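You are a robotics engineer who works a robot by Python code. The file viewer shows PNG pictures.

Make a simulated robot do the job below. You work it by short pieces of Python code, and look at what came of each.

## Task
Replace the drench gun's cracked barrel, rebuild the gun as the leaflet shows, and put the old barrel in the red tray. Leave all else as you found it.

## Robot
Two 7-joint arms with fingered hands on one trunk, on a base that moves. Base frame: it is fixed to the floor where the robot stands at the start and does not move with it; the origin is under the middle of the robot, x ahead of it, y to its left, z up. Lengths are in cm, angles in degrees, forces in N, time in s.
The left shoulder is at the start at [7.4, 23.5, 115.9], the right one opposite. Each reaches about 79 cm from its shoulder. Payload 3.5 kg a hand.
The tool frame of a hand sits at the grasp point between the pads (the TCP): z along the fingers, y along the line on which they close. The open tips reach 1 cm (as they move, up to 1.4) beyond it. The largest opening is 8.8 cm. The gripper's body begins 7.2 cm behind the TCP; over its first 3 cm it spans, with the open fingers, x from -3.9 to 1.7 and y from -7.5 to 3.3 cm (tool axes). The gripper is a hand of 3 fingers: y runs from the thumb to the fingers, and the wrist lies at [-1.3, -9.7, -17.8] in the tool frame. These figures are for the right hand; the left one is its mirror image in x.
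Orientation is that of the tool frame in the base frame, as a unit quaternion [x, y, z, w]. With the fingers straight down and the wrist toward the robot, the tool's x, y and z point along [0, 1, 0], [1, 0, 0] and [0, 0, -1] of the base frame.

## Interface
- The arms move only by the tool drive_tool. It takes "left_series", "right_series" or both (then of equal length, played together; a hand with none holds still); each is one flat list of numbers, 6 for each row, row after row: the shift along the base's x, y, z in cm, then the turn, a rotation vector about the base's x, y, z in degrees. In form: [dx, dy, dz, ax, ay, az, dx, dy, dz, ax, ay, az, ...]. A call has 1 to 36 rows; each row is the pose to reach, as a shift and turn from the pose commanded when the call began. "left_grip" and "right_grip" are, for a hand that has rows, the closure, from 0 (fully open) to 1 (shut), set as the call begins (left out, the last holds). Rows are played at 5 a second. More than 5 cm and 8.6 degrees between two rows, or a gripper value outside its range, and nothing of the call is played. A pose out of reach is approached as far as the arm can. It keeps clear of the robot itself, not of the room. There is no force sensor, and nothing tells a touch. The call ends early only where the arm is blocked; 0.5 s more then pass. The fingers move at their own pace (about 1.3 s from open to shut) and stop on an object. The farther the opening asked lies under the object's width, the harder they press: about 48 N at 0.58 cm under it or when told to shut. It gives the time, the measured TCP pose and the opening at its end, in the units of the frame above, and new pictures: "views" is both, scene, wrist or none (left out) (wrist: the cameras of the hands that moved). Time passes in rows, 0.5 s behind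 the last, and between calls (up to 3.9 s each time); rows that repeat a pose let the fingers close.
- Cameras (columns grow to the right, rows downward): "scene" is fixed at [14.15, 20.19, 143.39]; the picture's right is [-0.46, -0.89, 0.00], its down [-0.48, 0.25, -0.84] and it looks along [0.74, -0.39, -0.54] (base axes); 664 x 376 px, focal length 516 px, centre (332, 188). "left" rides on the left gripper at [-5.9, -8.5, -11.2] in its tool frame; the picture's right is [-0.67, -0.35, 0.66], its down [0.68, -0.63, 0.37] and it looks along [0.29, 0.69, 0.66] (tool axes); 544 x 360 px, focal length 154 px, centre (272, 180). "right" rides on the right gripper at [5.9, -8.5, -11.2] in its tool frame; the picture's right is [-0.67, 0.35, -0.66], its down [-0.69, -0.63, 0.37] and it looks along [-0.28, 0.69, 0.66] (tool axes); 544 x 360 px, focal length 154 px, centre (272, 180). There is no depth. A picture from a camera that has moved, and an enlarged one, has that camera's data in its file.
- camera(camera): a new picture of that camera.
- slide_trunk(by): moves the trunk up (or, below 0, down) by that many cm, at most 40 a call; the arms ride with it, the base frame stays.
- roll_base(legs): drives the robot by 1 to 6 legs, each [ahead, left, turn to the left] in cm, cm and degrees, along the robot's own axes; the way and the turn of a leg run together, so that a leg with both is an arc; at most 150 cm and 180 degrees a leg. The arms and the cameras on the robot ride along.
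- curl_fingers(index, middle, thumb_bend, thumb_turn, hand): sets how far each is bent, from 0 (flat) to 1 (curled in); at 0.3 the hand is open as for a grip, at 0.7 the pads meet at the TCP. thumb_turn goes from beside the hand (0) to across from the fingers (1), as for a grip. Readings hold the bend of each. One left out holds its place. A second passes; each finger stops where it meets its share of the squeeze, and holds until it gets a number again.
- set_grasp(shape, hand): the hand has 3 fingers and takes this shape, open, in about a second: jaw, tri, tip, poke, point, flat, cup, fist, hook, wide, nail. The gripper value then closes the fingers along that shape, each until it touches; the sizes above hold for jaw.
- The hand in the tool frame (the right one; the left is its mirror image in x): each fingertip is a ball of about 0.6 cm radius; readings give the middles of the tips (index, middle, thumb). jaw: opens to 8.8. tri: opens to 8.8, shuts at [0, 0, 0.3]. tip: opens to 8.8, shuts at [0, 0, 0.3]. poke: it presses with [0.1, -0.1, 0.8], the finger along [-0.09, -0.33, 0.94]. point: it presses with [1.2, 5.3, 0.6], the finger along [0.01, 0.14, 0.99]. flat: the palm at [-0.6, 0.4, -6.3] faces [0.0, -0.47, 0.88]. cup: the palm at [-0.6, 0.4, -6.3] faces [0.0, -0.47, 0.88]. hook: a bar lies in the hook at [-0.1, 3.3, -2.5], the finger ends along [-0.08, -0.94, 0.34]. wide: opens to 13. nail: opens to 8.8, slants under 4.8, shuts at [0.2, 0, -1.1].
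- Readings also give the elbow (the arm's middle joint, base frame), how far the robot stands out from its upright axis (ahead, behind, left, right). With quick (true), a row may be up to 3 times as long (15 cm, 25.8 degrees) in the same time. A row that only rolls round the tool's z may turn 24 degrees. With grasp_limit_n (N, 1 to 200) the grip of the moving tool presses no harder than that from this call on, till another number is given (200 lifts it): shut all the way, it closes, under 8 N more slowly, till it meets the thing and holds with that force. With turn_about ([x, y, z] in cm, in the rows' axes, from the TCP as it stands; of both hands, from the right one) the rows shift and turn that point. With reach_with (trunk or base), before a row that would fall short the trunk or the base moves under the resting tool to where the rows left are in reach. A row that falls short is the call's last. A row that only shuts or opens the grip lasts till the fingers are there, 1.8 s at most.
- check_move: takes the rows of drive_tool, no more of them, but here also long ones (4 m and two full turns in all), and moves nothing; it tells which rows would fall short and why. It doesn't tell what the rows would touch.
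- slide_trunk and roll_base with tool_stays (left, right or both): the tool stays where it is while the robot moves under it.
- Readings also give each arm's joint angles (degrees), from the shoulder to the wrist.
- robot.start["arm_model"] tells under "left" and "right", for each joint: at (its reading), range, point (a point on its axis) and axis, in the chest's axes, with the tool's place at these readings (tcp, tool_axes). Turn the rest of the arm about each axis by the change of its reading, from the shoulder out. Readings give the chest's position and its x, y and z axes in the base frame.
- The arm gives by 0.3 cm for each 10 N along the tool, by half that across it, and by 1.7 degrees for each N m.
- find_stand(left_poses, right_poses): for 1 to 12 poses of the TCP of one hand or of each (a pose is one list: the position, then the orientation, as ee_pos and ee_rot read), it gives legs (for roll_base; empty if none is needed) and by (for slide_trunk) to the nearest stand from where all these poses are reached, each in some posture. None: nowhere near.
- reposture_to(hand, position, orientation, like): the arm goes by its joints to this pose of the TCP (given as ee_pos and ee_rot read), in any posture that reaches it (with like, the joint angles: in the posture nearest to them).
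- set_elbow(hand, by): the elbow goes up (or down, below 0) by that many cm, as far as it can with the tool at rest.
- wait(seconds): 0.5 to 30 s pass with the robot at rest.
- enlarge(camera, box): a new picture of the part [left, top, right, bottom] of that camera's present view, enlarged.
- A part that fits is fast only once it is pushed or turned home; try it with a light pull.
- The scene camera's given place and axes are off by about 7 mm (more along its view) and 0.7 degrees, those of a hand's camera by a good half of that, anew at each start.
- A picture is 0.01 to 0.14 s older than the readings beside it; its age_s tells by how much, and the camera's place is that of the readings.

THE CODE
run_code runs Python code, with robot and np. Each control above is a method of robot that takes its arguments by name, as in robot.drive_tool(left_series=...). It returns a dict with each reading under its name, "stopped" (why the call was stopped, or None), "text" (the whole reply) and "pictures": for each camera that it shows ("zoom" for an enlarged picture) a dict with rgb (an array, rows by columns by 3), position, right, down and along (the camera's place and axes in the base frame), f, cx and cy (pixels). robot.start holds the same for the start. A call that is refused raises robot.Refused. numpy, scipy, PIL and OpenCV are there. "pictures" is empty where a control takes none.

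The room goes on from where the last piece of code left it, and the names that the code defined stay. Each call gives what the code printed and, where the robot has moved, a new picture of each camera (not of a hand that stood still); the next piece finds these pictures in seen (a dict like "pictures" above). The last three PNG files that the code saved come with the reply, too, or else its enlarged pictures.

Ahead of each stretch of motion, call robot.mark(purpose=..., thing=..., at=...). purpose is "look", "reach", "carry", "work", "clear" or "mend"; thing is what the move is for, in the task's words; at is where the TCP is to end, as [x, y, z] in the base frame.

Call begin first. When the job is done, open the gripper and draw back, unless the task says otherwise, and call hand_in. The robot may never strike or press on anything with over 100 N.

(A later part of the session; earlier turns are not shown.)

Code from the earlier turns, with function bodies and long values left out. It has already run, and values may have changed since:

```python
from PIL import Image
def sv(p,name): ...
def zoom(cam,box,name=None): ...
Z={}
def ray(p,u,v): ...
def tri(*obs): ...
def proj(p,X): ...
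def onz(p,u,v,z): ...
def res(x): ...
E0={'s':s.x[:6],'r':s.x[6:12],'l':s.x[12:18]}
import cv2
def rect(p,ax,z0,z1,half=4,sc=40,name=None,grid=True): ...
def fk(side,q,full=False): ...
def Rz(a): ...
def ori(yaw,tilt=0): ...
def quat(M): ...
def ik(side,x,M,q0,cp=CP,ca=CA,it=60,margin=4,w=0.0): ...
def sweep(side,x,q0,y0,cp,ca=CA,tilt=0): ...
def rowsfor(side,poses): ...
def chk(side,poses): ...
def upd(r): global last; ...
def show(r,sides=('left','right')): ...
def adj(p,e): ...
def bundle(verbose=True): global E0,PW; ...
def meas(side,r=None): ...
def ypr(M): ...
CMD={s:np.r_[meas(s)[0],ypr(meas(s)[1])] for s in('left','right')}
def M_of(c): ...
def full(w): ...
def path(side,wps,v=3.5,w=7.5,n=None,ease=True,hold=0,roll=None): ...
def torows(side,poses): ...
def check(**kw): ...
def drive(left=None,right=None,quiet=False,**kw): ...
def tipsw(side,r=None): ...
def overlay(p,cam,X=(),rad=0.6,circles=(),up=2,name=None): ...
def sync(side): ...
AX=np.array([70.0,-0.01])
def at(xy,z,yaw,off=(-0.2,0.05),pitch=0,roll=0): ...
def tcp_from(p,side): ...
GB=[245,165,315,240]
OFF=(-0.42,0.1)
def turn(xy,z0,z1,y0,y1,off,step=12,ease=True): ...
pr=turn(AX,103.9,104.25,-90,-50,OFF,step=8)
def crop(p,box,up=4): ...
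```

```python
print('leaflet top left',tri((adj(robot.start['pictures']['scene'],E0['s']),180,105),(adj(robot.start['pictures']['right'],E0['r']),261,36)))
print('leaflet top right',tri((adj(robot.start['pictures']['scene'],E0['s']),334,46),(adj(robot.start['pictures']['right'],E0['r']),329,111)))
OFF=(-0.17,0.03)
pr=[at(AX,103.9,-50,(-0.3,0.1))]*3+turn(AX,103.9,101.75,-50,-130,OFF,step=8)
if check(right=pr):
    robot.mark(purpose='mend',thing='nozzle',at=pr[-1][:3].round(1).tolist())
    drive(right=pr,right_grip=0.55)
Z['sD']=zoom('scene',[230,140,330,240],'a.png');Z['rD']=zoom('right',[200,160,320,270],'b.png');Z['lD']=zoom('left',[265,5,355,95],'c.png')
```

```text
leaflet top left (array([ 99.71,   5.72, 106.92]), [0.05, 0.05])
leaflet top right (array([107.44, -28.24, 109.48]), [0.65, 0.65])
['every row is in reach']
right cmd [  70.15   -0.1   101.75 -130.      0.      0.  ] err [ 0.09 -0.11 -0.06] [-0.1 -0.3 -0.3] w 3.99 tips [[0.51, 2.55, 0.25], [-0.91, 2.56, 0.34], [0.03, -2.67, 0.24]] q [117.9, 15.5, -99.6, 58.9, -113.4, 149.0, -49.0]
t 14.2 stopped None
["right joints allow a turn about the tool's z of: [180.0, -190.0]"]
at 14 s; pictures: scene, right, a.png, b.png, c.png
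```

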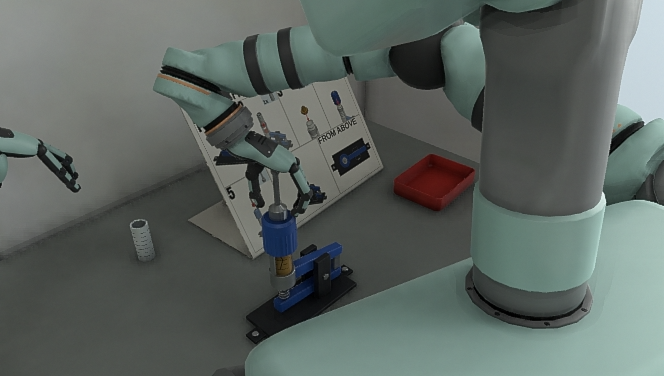

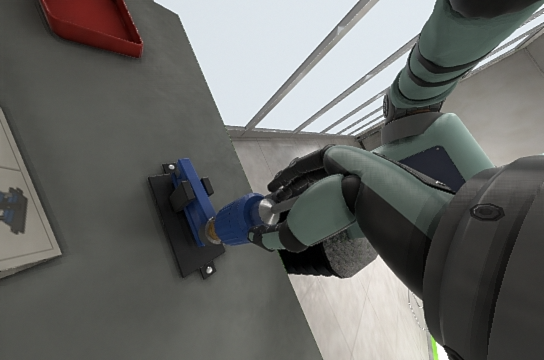

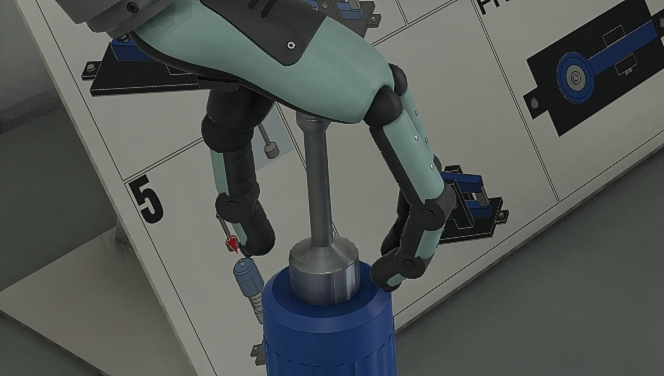

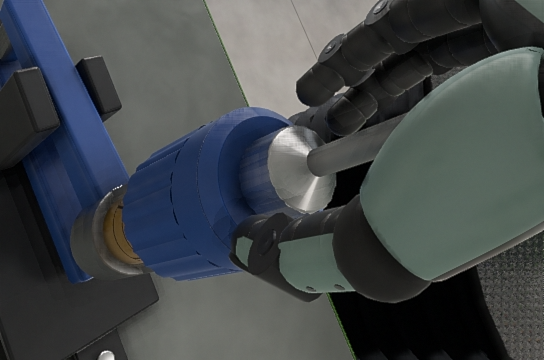

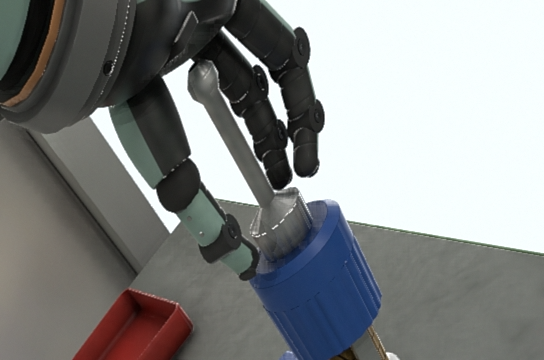

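```python
p=zoom('left',[270,5,320,45],'a.png')
cs=[(AX[0],AX[1],101.87,1.28),(AX[0],AX[1],100.47,1.28),(AX[0],AX[1],100.47,2.0)]
p=zoom('left',[285,35,345,85]);overlay(p,'l',list(tipsw('right')),circles=cs,name='b.png');Z['lE']=p
p=zoom('scene',[245,180,315,235]);overlay(p,'s',list(tipsw('right')),circles=cs,name='c.png');Z['sE']=p
print(tipsw('right'))
```

```text
[[ 68.98  -2.48 101.44]
 [ 67.89  -1.57 101.34]
 [ 71.99   1.8  101.46]]
at 14 s; pictures: a.png, b.png, c.png
```

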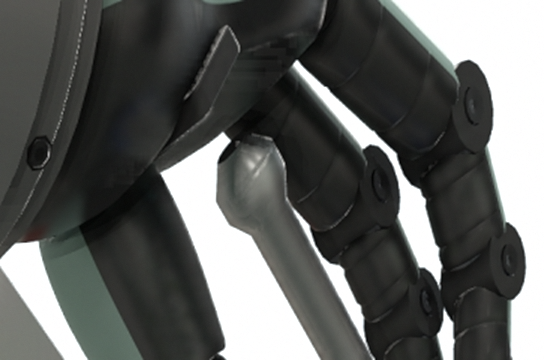

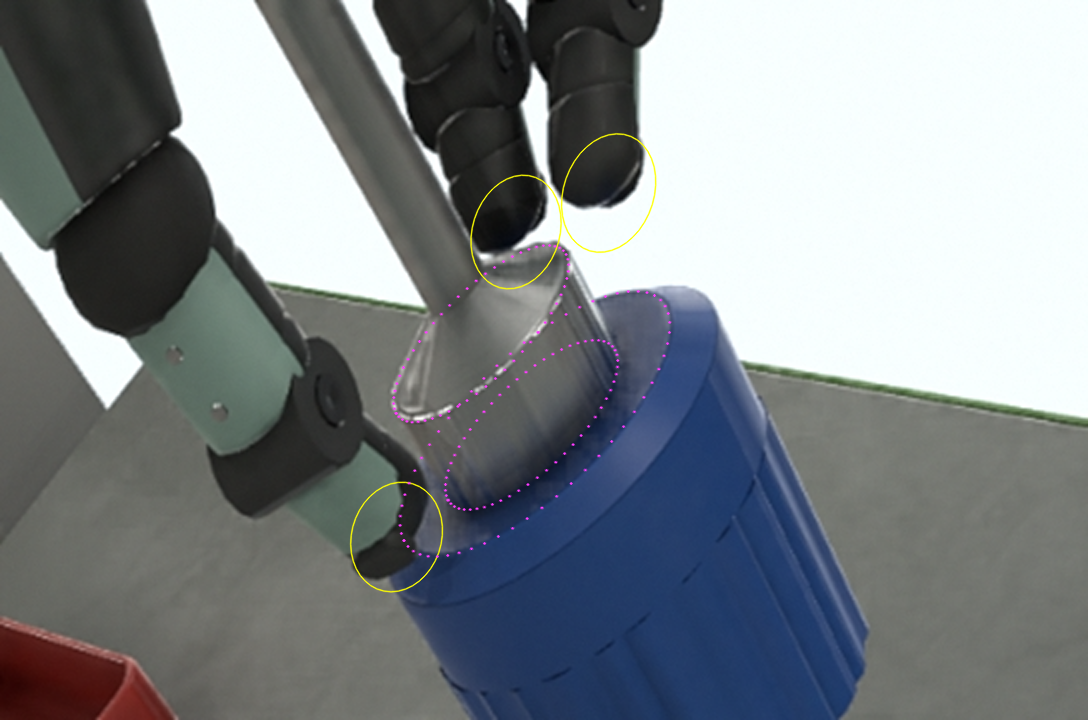

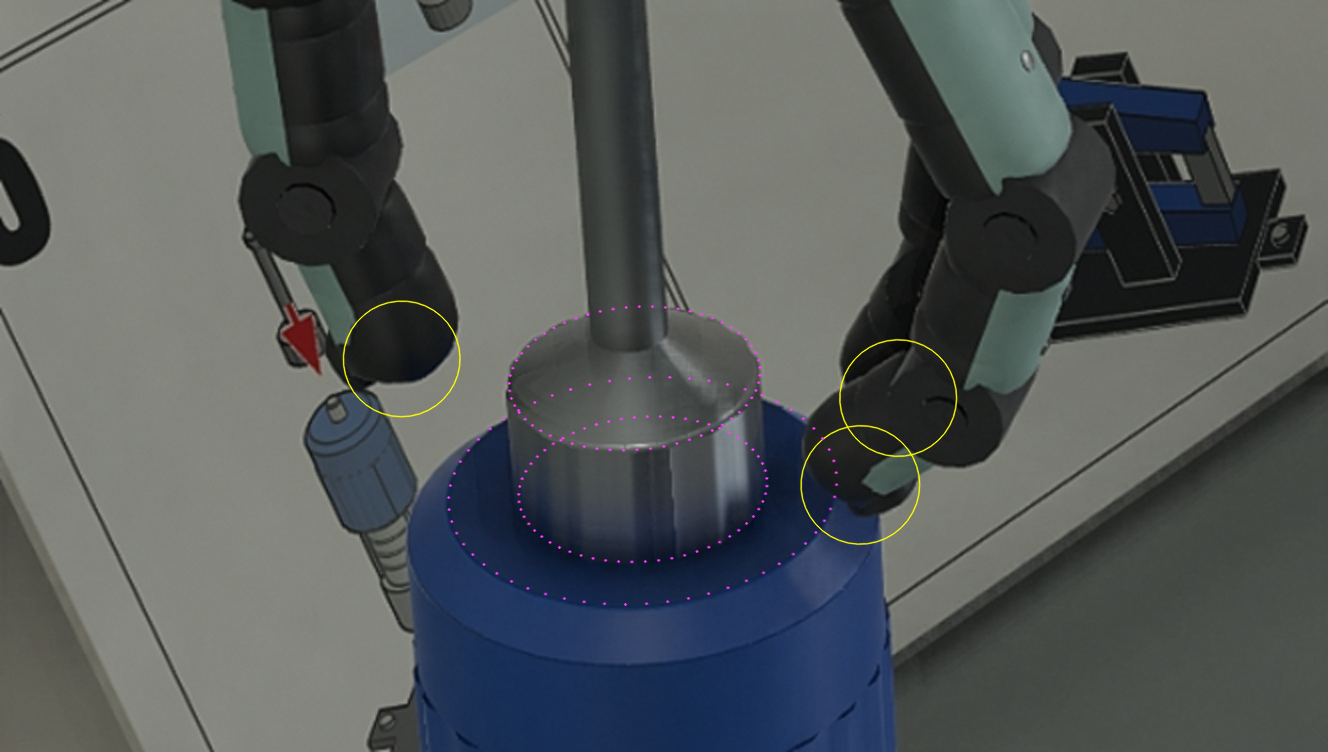

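```python
c=at(AX,101.35,-130,OFF);c[:2]+=[-0.03,0.05]
robot.mark(purpose='reach',thing='nozzle',at=c[:3].round(1).tolist())
drive(right=[c]*5,right_grip=0.83)
Z['sF']=zoom('scene',[245,180,315,235],'a.png');Z['lF']=zoom('left',[265,5,355,95],'b.png')
```

```text
right cmd [  70.12   -0.05  101.35 -130.      0.      0.  ] err [ 0.27 -0.25 -0.07] [-0.4 -0.1 -0.1] w 1.39 tips [[0.48, 1.16, 0.16], [-1.0, 1.45, 0.38], [0.02, -1.41, 0.19]] q [117.6, 15.2, -99.8, 58.8, -113.5, 148.7, -49.0]
t 15.7 stopped None
["right joints allow a turn about the tool's z of: [180.0, -190.0]"]
at 16 s; pictures: scene, right, a.png, b.png
```

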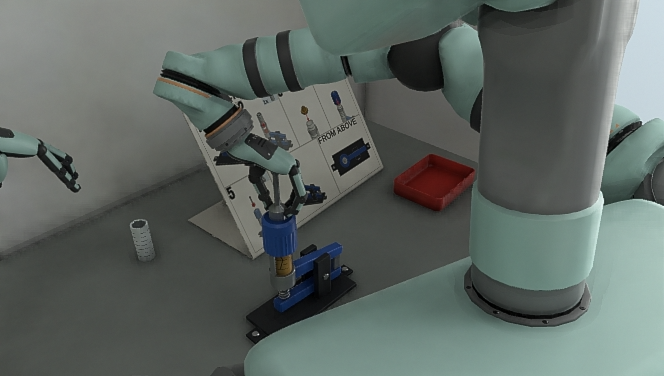

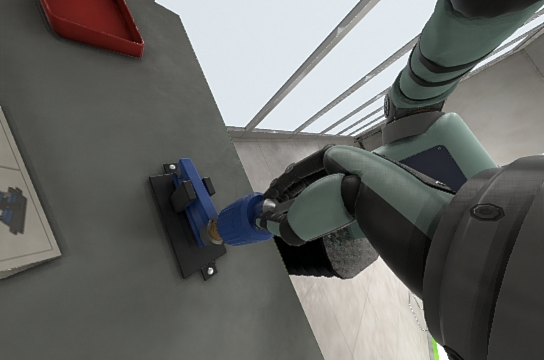

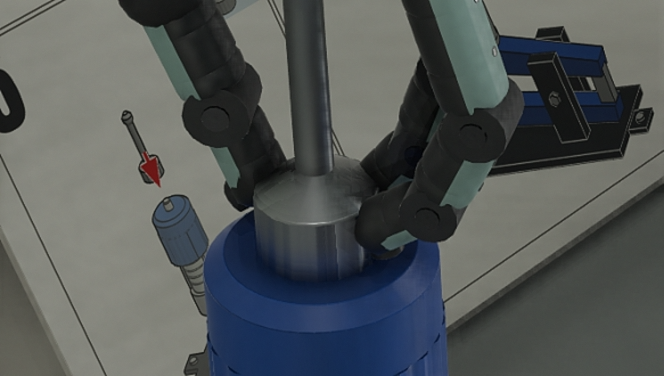

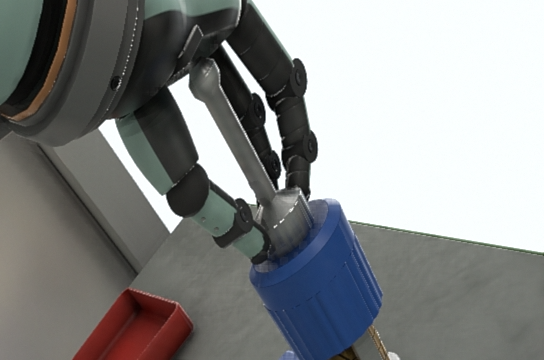

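```python
OFF=(-0.02,0.03)
pr=turn(AX,101.35,101.5,-130,-50,OFF,step=8)
robot.mark(purpose='work',thing='nozzle',at=pr[-1][:3].round(1).tolist())
drive(right=pr)
Z['sG']=zoom('scene',[245,180,315,235],'a.png');Z['lG']=zoom('left',[265,5,355,95],'b.png');Z['rG']=zoom('right',[200,160,320,270],'c.png')
```

```text
right cmd [ 70.     0.03 101.5  -50.     0.     0.  ] err [ 0.39 -0.05 -0.23] [ 0.2 -0.3 -0.6] w 1.42 tips [[0.48, 1.16, 0.16], [-0.99, 1.3, 0.3], [1.12, -0.68, 0.0]] q [125.2, 26.4, -99.5, 97.1, -125.3, 114.4, -76.4]
t 18.4 stopped None
["right joints allow a turn about the tool's z of: [260.0, -110.0]"]
at 18 s; pictures: scene, right, a.png, b.png, c.png
```

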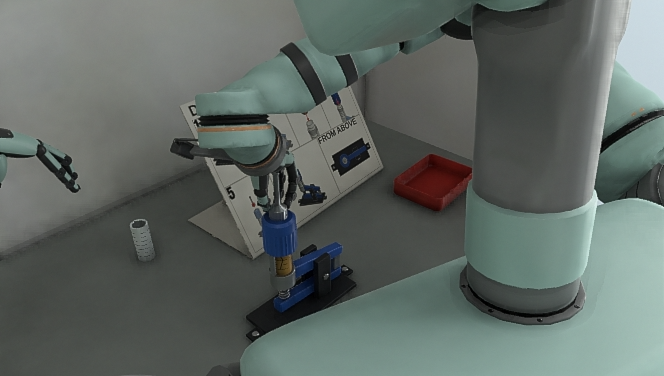

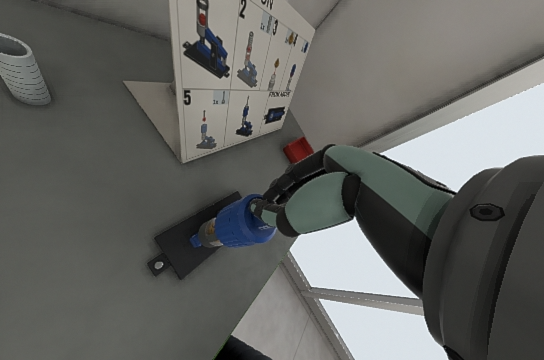

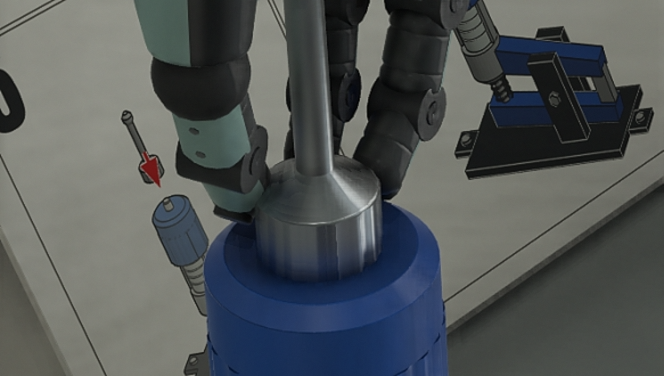

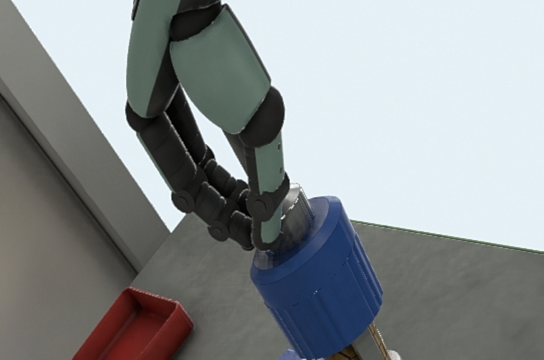

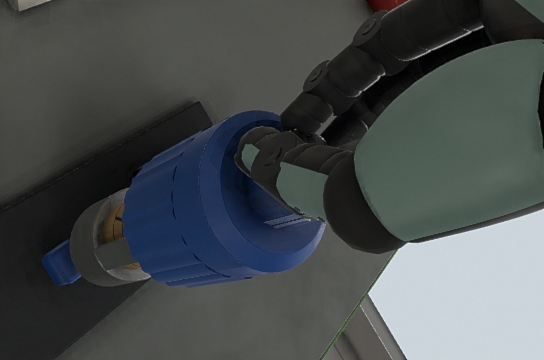

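```python
CMD['right']=CMD['right']+np.array([0.07,-0.19,-0.12,-0.2,0,0.38])
OFF=(-0.08,0.0)
c=at(AX,101.3,-50,OFF)
robot.mark(purpose='mend',thing='nozzle',at=c[:3].round(1).tolist())
drive(right=[c]*3,right_grip=0.62)
Z['sH']=zoom('scene',[245,180,315,235]);Z['lH']=zoom('left',[285,35,345,85]);Z['rH']=zoom('right',[220,170,320,260])
overlay(Z['sH'],'s',list(tipsw('right')),circles=cs,name='a.png');overlay(Z['lH'],'l',list(tipsw('right')),circles=cs,name='b.png');overlay(Z['rH'],'r',list(tipsw('right')),circles=cs,name='c.png');
```

```text
right cmd [ 70.06   0.04 101.3  -50.     0.     0.  ] err [ 0.02 -0.    0.03] [-0.2  0.2  0.1] w 3.49 tips [[0.51, 2.31, 0.28], [-0.89, 2.33, 0.25], [-0.01, -2.35, 0.2]] q [125.4, 25.9, -99.7, 96.7, -124.9, 114.5, -77.3]
t 19.6 stopped None
["right joints allow a turn about the tool's z of: [260.0, -110.0]"]
at 20 s; pictures: scene, right, a.png, b.png, c.png
```

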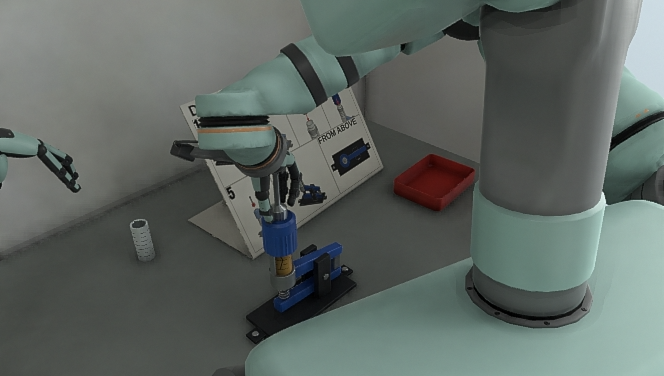

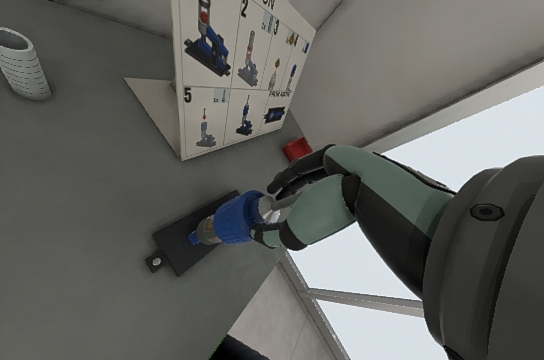

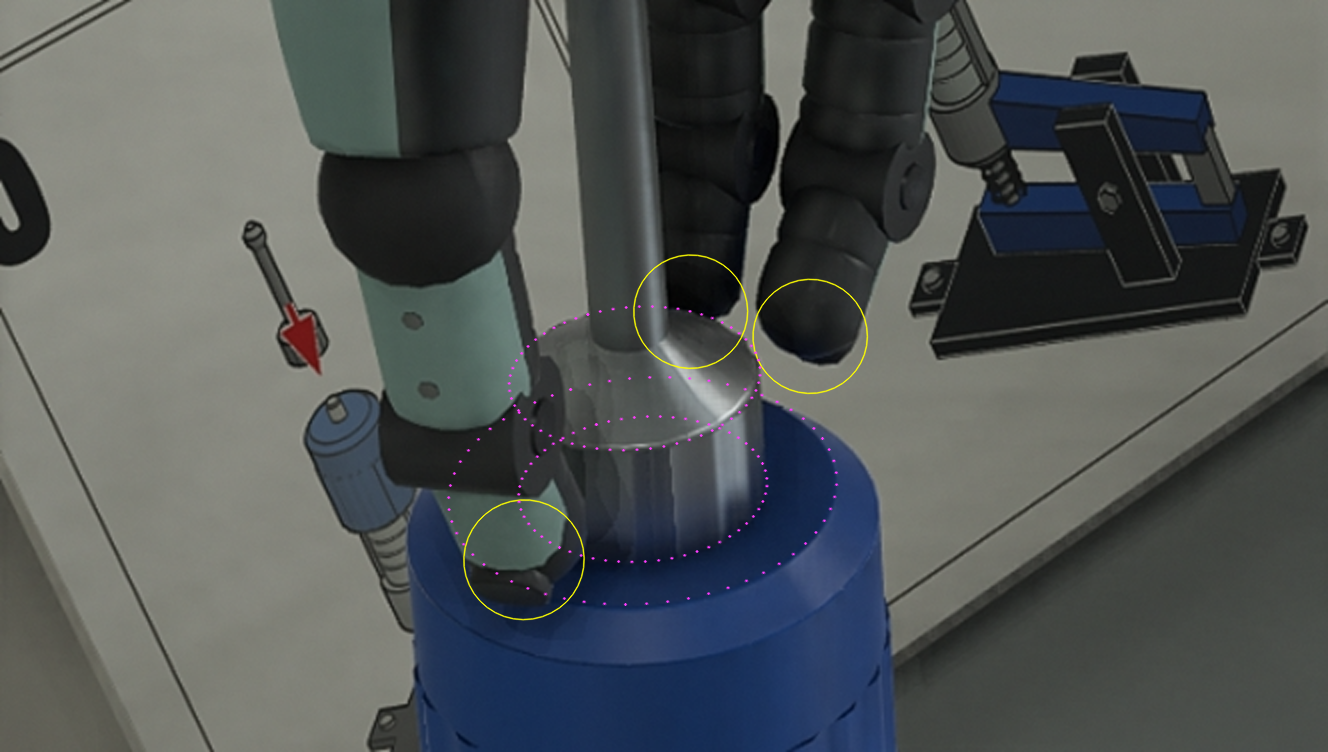

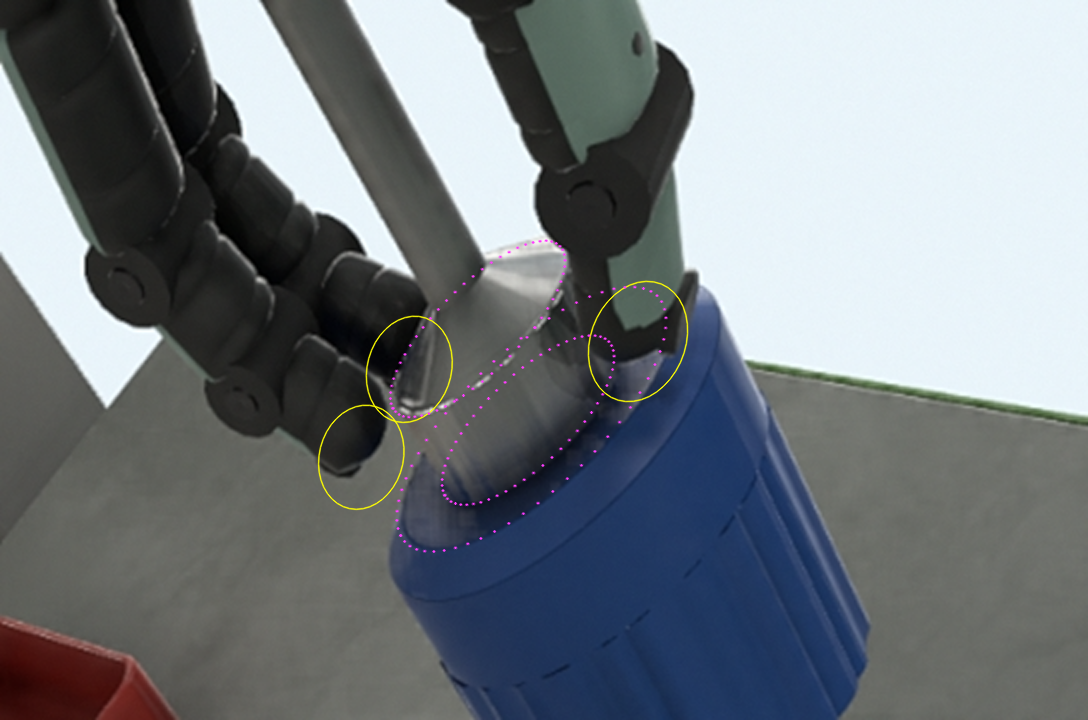

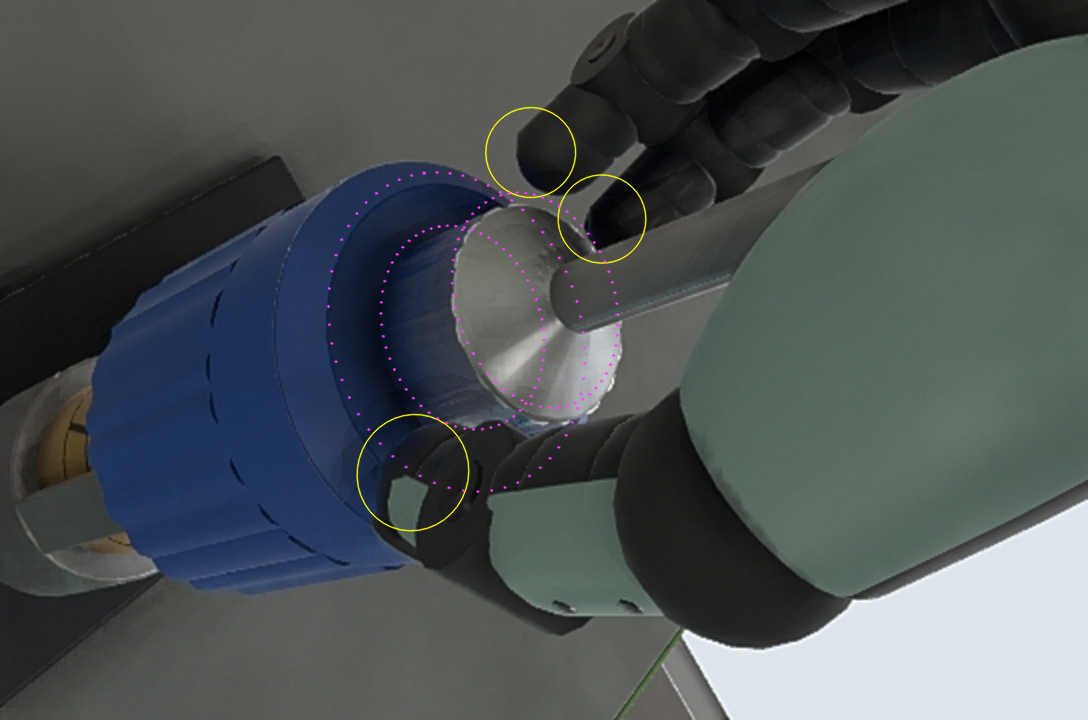

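```python
robot.mark(purpose='reach',thing='nozzle',at=CMD['right'][:3].round(1).tolist())
drive(right=[CMD['right']],right_grip=1.0,grasp_limit_n=32)
Z['sI']=zoom('scene',[245,180,315,235],'a.png');Z['lI']=zoom('left',[285,35,345,85],'b.png')
```

```text
right cmd [ 70.06   0.04 101.3  -50.     0.     0.  ] err [-0.09 -0.   -0.03] [-0.4 -0.  -0. ] w 1.53 tips [[0.58, 1.52, 0.33], [-0.89, 1.28, 0.28], [-0.08, -1.45, 0.29]] q [125.4, 25.7, -99.8, 96.7, -125.0, 114.6, -77.2]
t 21.1 stopped None
["right joints allow a turn about the tool's z of: [260.0, -110.0]"]
at 21 s; pictures: scene, right, a.png, b.png
```

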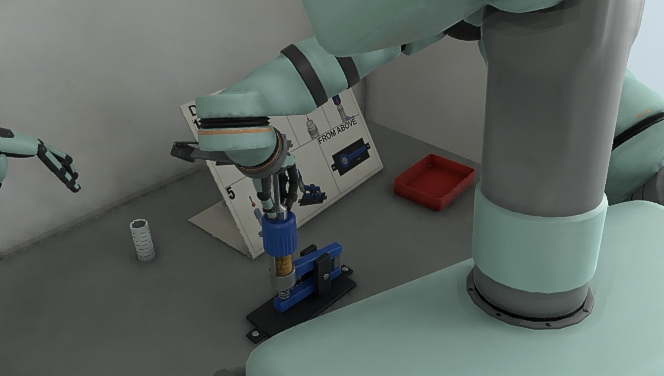

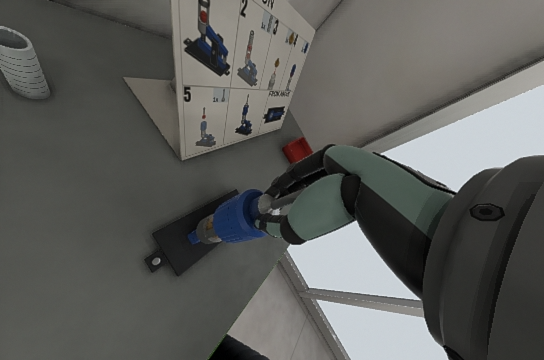

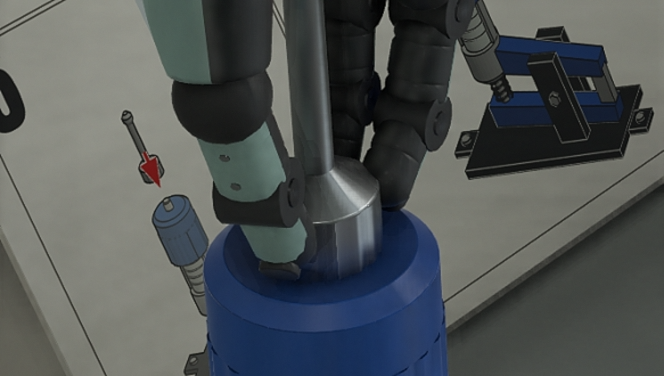

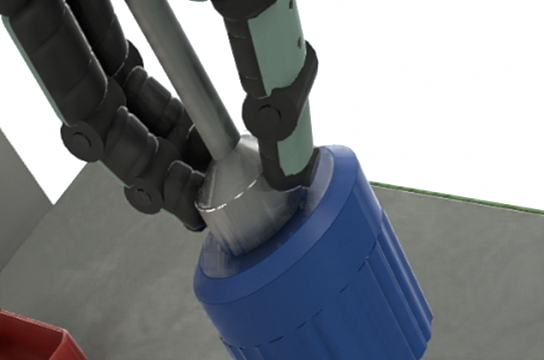

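```python
c=CMD['right'].copy();pr=[c+[0,0,d,0,0,0] for d in(0.2,0.4,0.6,0.8)]
robot.mark(purpose='work',thing='nozzle',at=pr[-1][:3].round(1).tolist())
drive(right=pr)
Z['sJ']=zoom('scene',[245,180,315,235],'a.png');Z['lJ']=zoom('left',[285,35,345,85],'b.png')
```

```text
right cmd [ 70.06   0.04 102.1  -50.     0.     0.  ] err [ 0.05 -0.15 -0.76] [-0.5  0.2 -0. ] w 1.36 tips [[0.58, 1.52, 0.33], [-0.89, 1.28, 0.28], [-0.08, -1.45, 0.29]] q [125.7, 25.8, -99.9, 96.8, -124.7, 114.7, -77.4]
t 22.1 stopped None
["right joints allow a turn about the tool's z of: [260.0, -110.0]"]
at 22 s; pictures: scene, a.png, b.png
```

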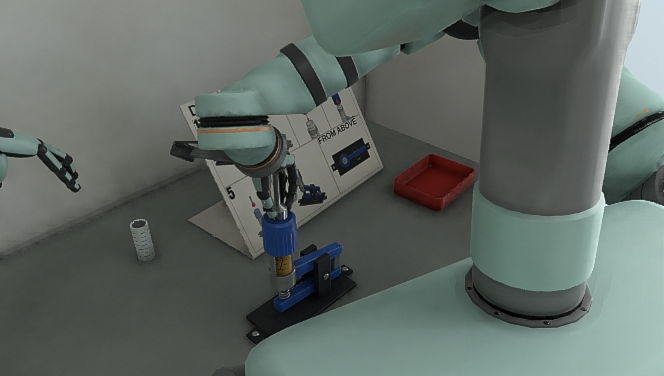

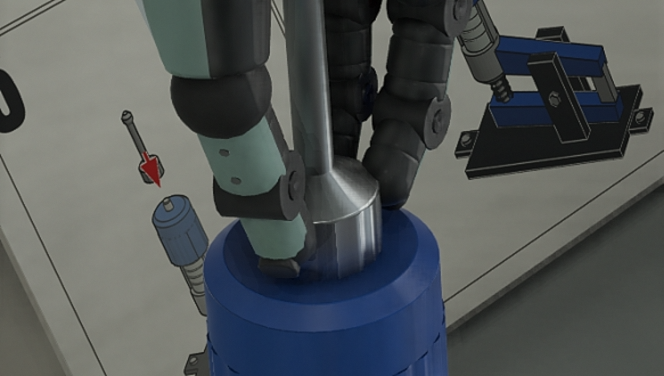

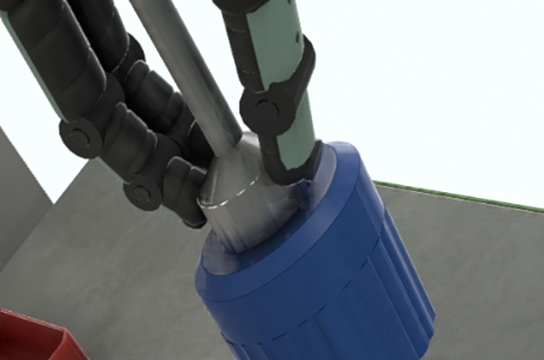

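```python
c=CMD['right'].copy()
OFF=(0.03,0.0)
pr=[at(AX,101.7,-50,OFF),at(AX,101.35,-50,OFF)]+turn(AX,101.35,101.35,-50,-30,OFF,step=5)
robot.mark(purpose='work',thing='nozzle',at=pr[-1][:3].round(1).tolist())
drive(right=pr,right_grip=1.0,grasp_limit_n=200)
Z['sK']=zoom('scene',[245,180,315,235],'a.png');Z['lK']=zoom('left',[285,35,345,85],'b.png');Z['rK']=zoom('right',[220,170,320,260],'c.png')
```

```text
right cmd [ 69.98  -0.04 101.35 -30.     0.     0.  ] err [-0.28 -0.05 -0.18] [-0.4 -0.1 -0.8] w 1.15 tips [[0.39, 1.73, 0.28], [-1.21, 0.56, 0.14], [0.7, -1.38, 0.1]] q [124.1, 31.1, -98.6, 105.8, -130.2, 105.1, -84.1]
t 23.8 stopped None
["right joints allow a turn about the tool's z of: [280.0, -90.0]"]
at 24 s; pictures: scene, right, a.png, b.png, c.png
```

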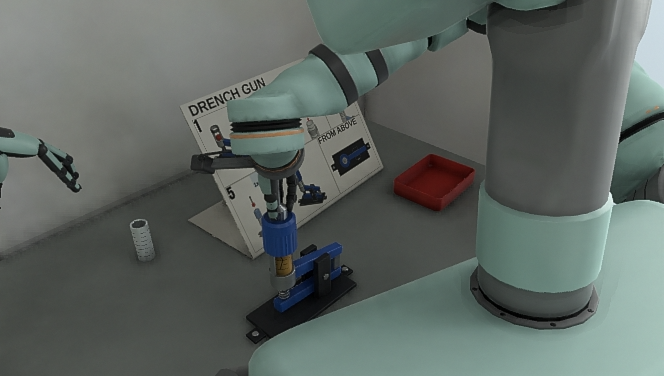

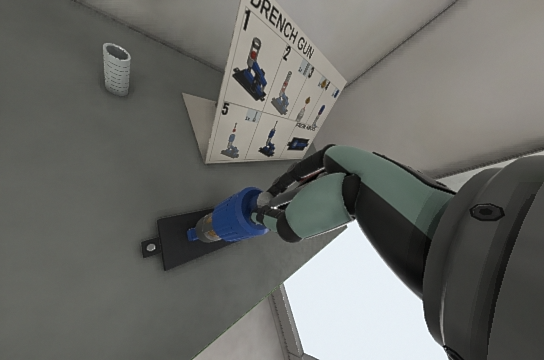

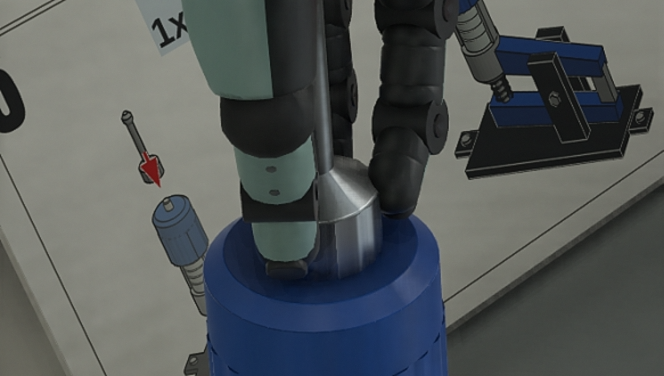

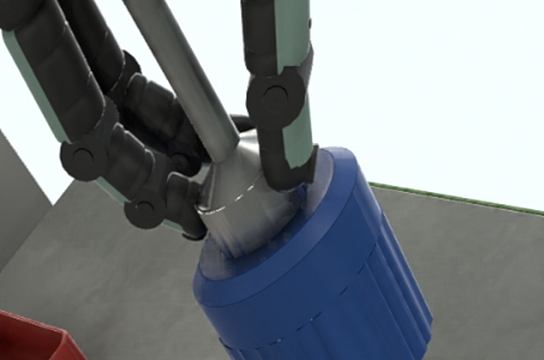

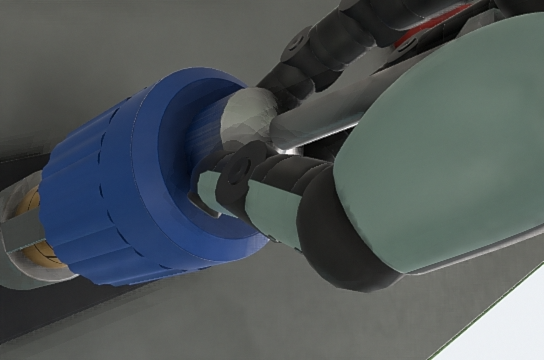

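```python
p=zoom('scene',[326,60,348,76]);a=p['rgb']
p=zoom('scene',[326,86,348,102]);b_=p['rgb']
Image.fromarray(np.vstack([a,b_])).save('a.png')
p=zoom('right',[205,95,265,160],'b.png')
p=zoom('right',[280,70,335,125],'c.png')
```

```text
at 24 s; pictures: a.png, b.png, c.png
```

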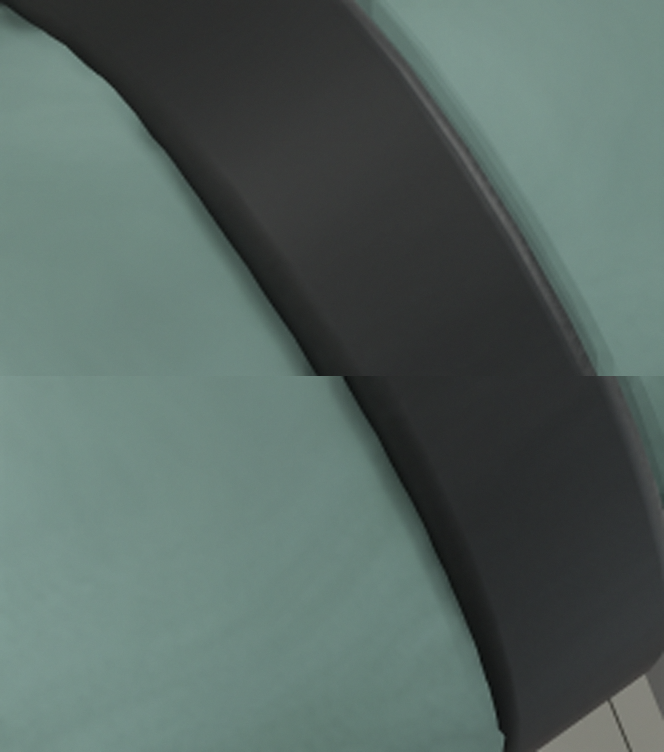

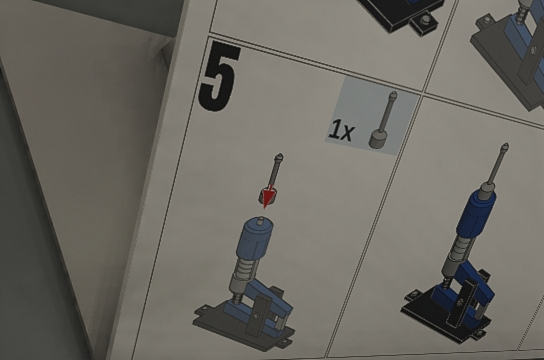

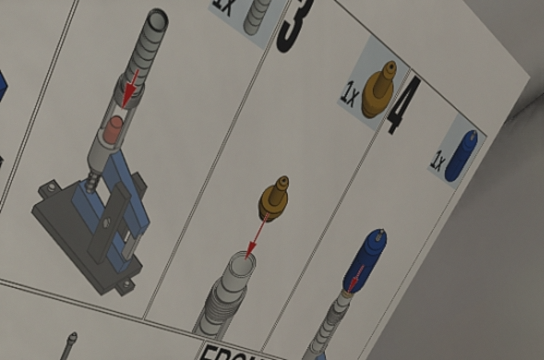

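```python
for k,p in Z.items():
    if k[0]=='s': print(k,round(p['f']),end='; ')
a=crop(Z['s8'],[500,10,560,70],10);b_=crop(Z['s1'],[180,255,240,315],10)
Image.fromarray(np.hstack([a,b_])).save('a.png')
```

```text
s1 2943; s2 2044; s3 2428; s4 2285; s5 2285; s7 3118; s8 1850; s9 2285; sA 2590; sB 2590; sC 2590; sD 1942; sE 3531; sF 3531; sG 3531; sH 3531; sI 3531; sJ 3531; sK 3531;
at 24 s; pictures: a.png
```

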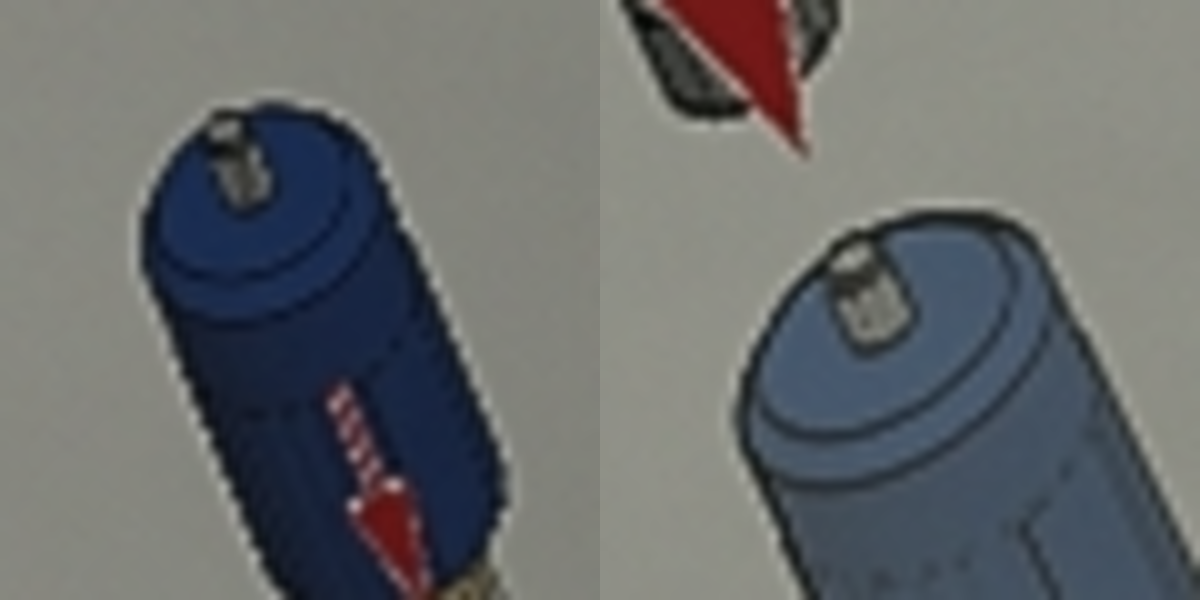

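```python
print(last['right_bend'])
pr=turn(AX,101.35,101.35,-30,-15,(0.1,0.1),step=4)
robot.mark(purpose='work',thing='nozzle',at=pr[-1][:3].round(1).tolist())
drive(right=pr);print(last['right_bend'])
Z['sL']=zoom('scene',[245,180,315,235],'a.png');Z['lL']=zoom('left',[285,35,345,85],'b.png');Z['rL']=zoom('right',[220,170,320,260],'c.png')
```

```text
[0.61, 0.7, 0.61, 0.97]
right cmd [ 69.88  -0.08 101.35 -15.     0.     0.  ] err [-0.23  0.04 -0.15] [-0.9  0.2 -0.2] w 1.19 tips [[0.79, 1.68, 0.31], [-1.18, 0.94, 0.23], [0.37, -1.22, 0.06]] q [123.1, 35.7, -98.2, 111.3, -132.8, 96.2, -91.1]
t 25.2 stopped None
["right joints allow a turn about the tool's z of: [300.0, -70.0]"]
[0.6, 0.68, 0.62, 0.96]
at 25 s; pictures: scene, right, a.png, b.png, c.png
```

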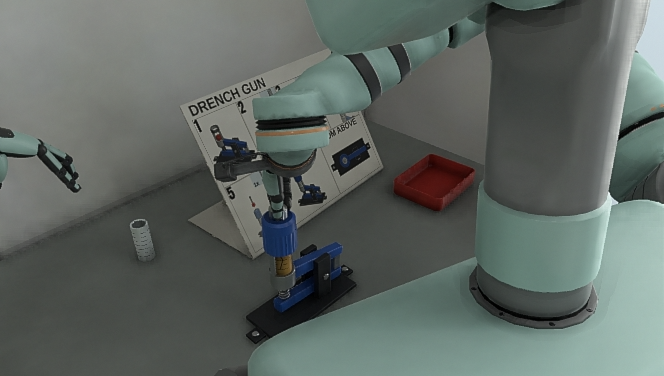

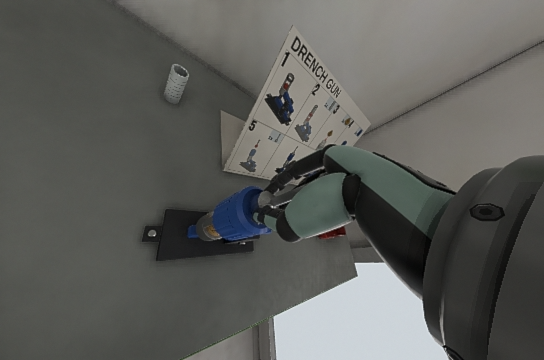

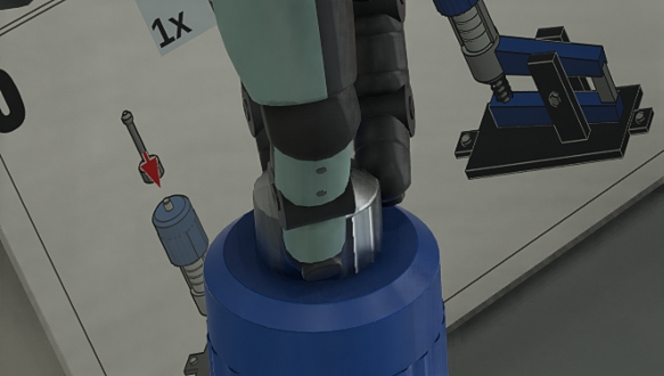

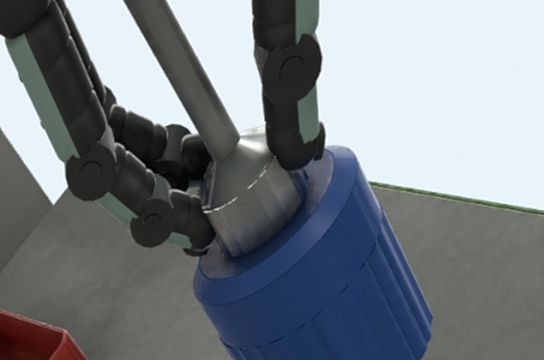

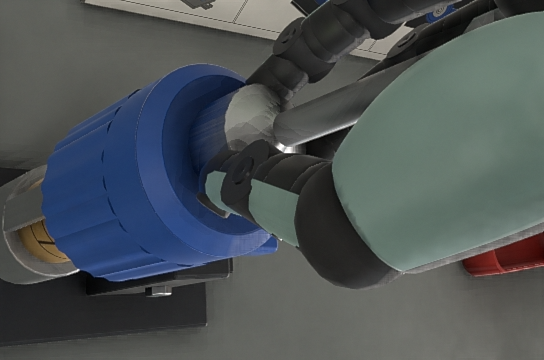

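```python
a=np.hstack([crop(Z[k],[250,140,400,300],3) for k in('sH','sK','sL')])
b_=np.hstack([crop(Z[k],[180,120,330,280],3) for k in('lH','lK','lL')])
Image.fromarray(np.vstack([a,b_])).save('a.png')
a=np.hstack([crop(Z[k],[200,180,450,376],2) for k in('sH','sK','sL')])
b_=np.hstack([crop(Z[k],[190,164,440,360],2) for k in('lH','lK','lL')])
Image.fromarray(np.vstack([a,b_])).save('b.png')
```

```text
at 25 s; pictures: a.png, b.png
```

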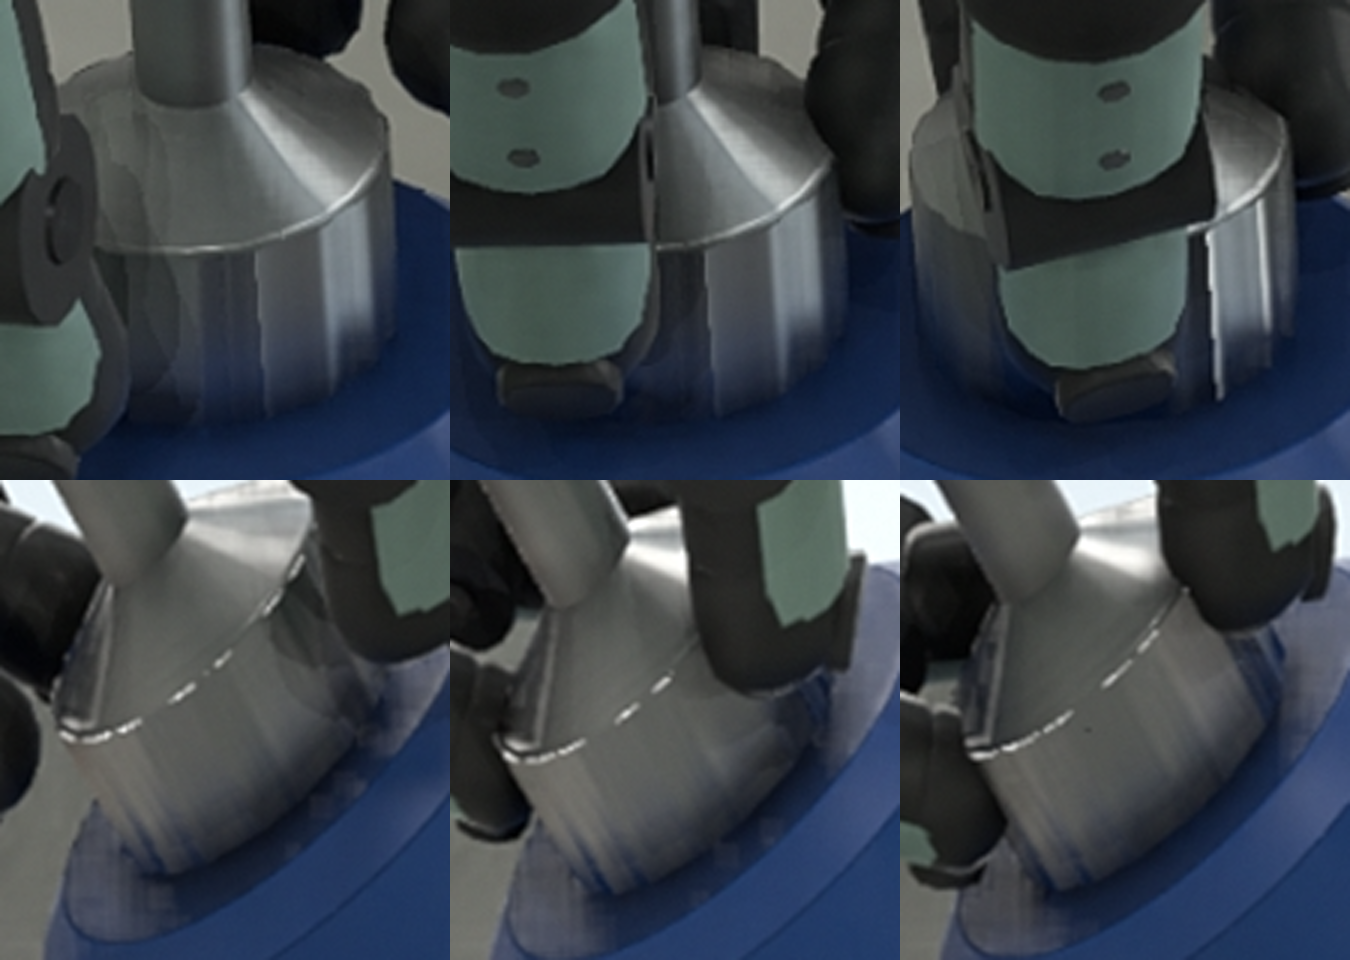

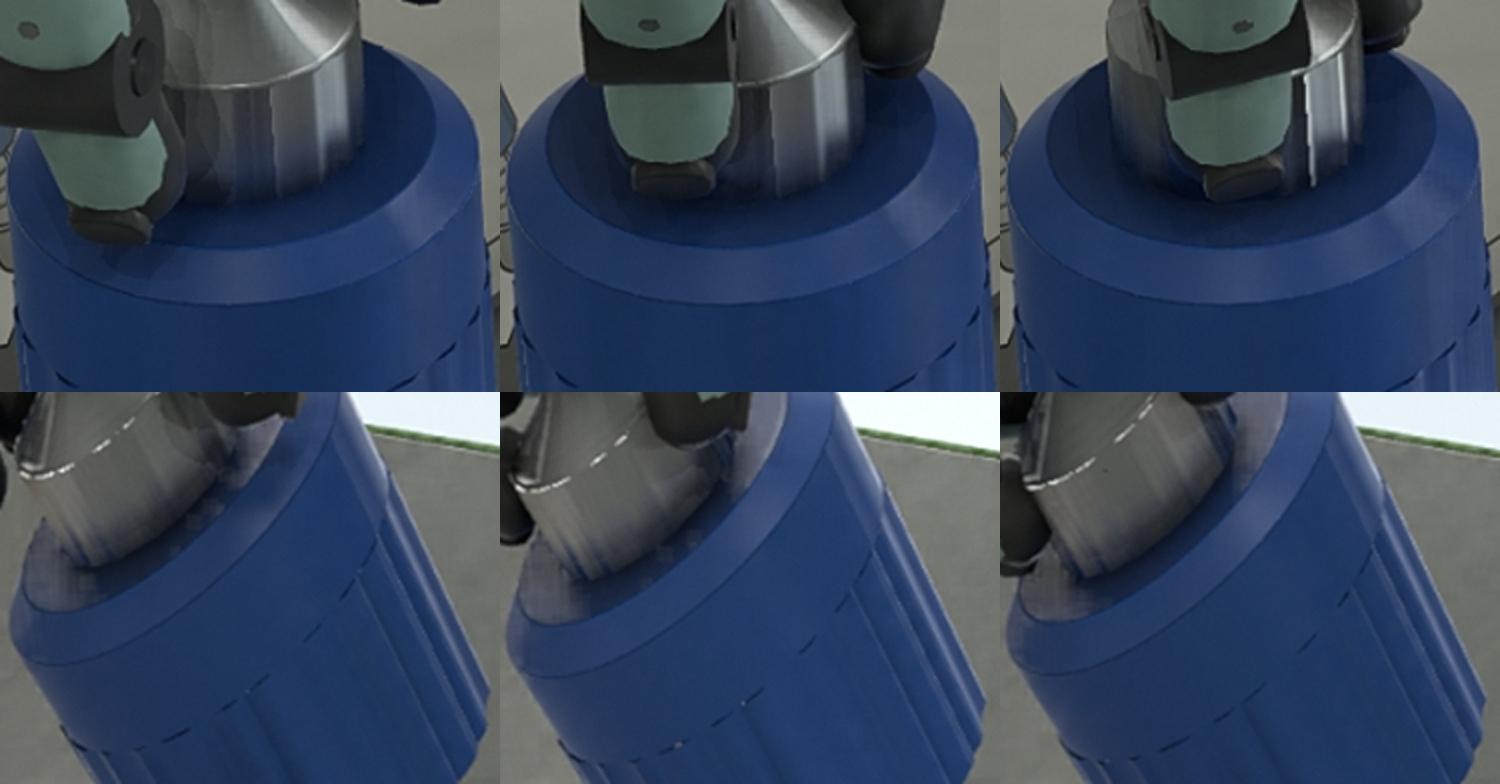

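```python
CB=[245,180,315,262]
Z['sL2']=zoom('scene',CB)
OFF=(0.12,0.15)
pr=turn(AX,101.35,101.6,-15,55,OFF,step=8)
if check(right=pr):
    robot.mark(purpose='work',thing='nozzle',at=pr[-1][:3].round(1).tolist())
    drive(right=pr);print(last['right_bend'])
Z['sM']=zoom('scene',CB);Z['lM']=zoom('left',[285,35,345,85],'b.png');Z['rM']=zoom('right',[220,170,320,260],'c.png')
Image.fromarray(np.hstack([crop(Z[k],[210,0,450,376],2) for k in('sL2','sM')])).save('a.png')
```

```text
['every row is in reach']
right cmd [ 70.01  -0.2  101.6   55.     0.     0.  ] err [ 0.59  0.23 -0.11] [ 0.7 -0.2 -0.4] w 0.4 tips [[0.51, 1.04, 0.25], [-0.95, 0.91, 0.27], [-0.62, 1.82, -1.22]] q [110.4, 54.4, -91.4, 113.8, -109.9, 48.4, -156.4]
t 27.6 stopped None
["right joints allow a turn about the tool's z of: [360.0, 0.0]"]
[0.67, 0.67, 0.82, 1.0]
at 28 s; pictures: scene, right, b.png, c.png, a.png
```

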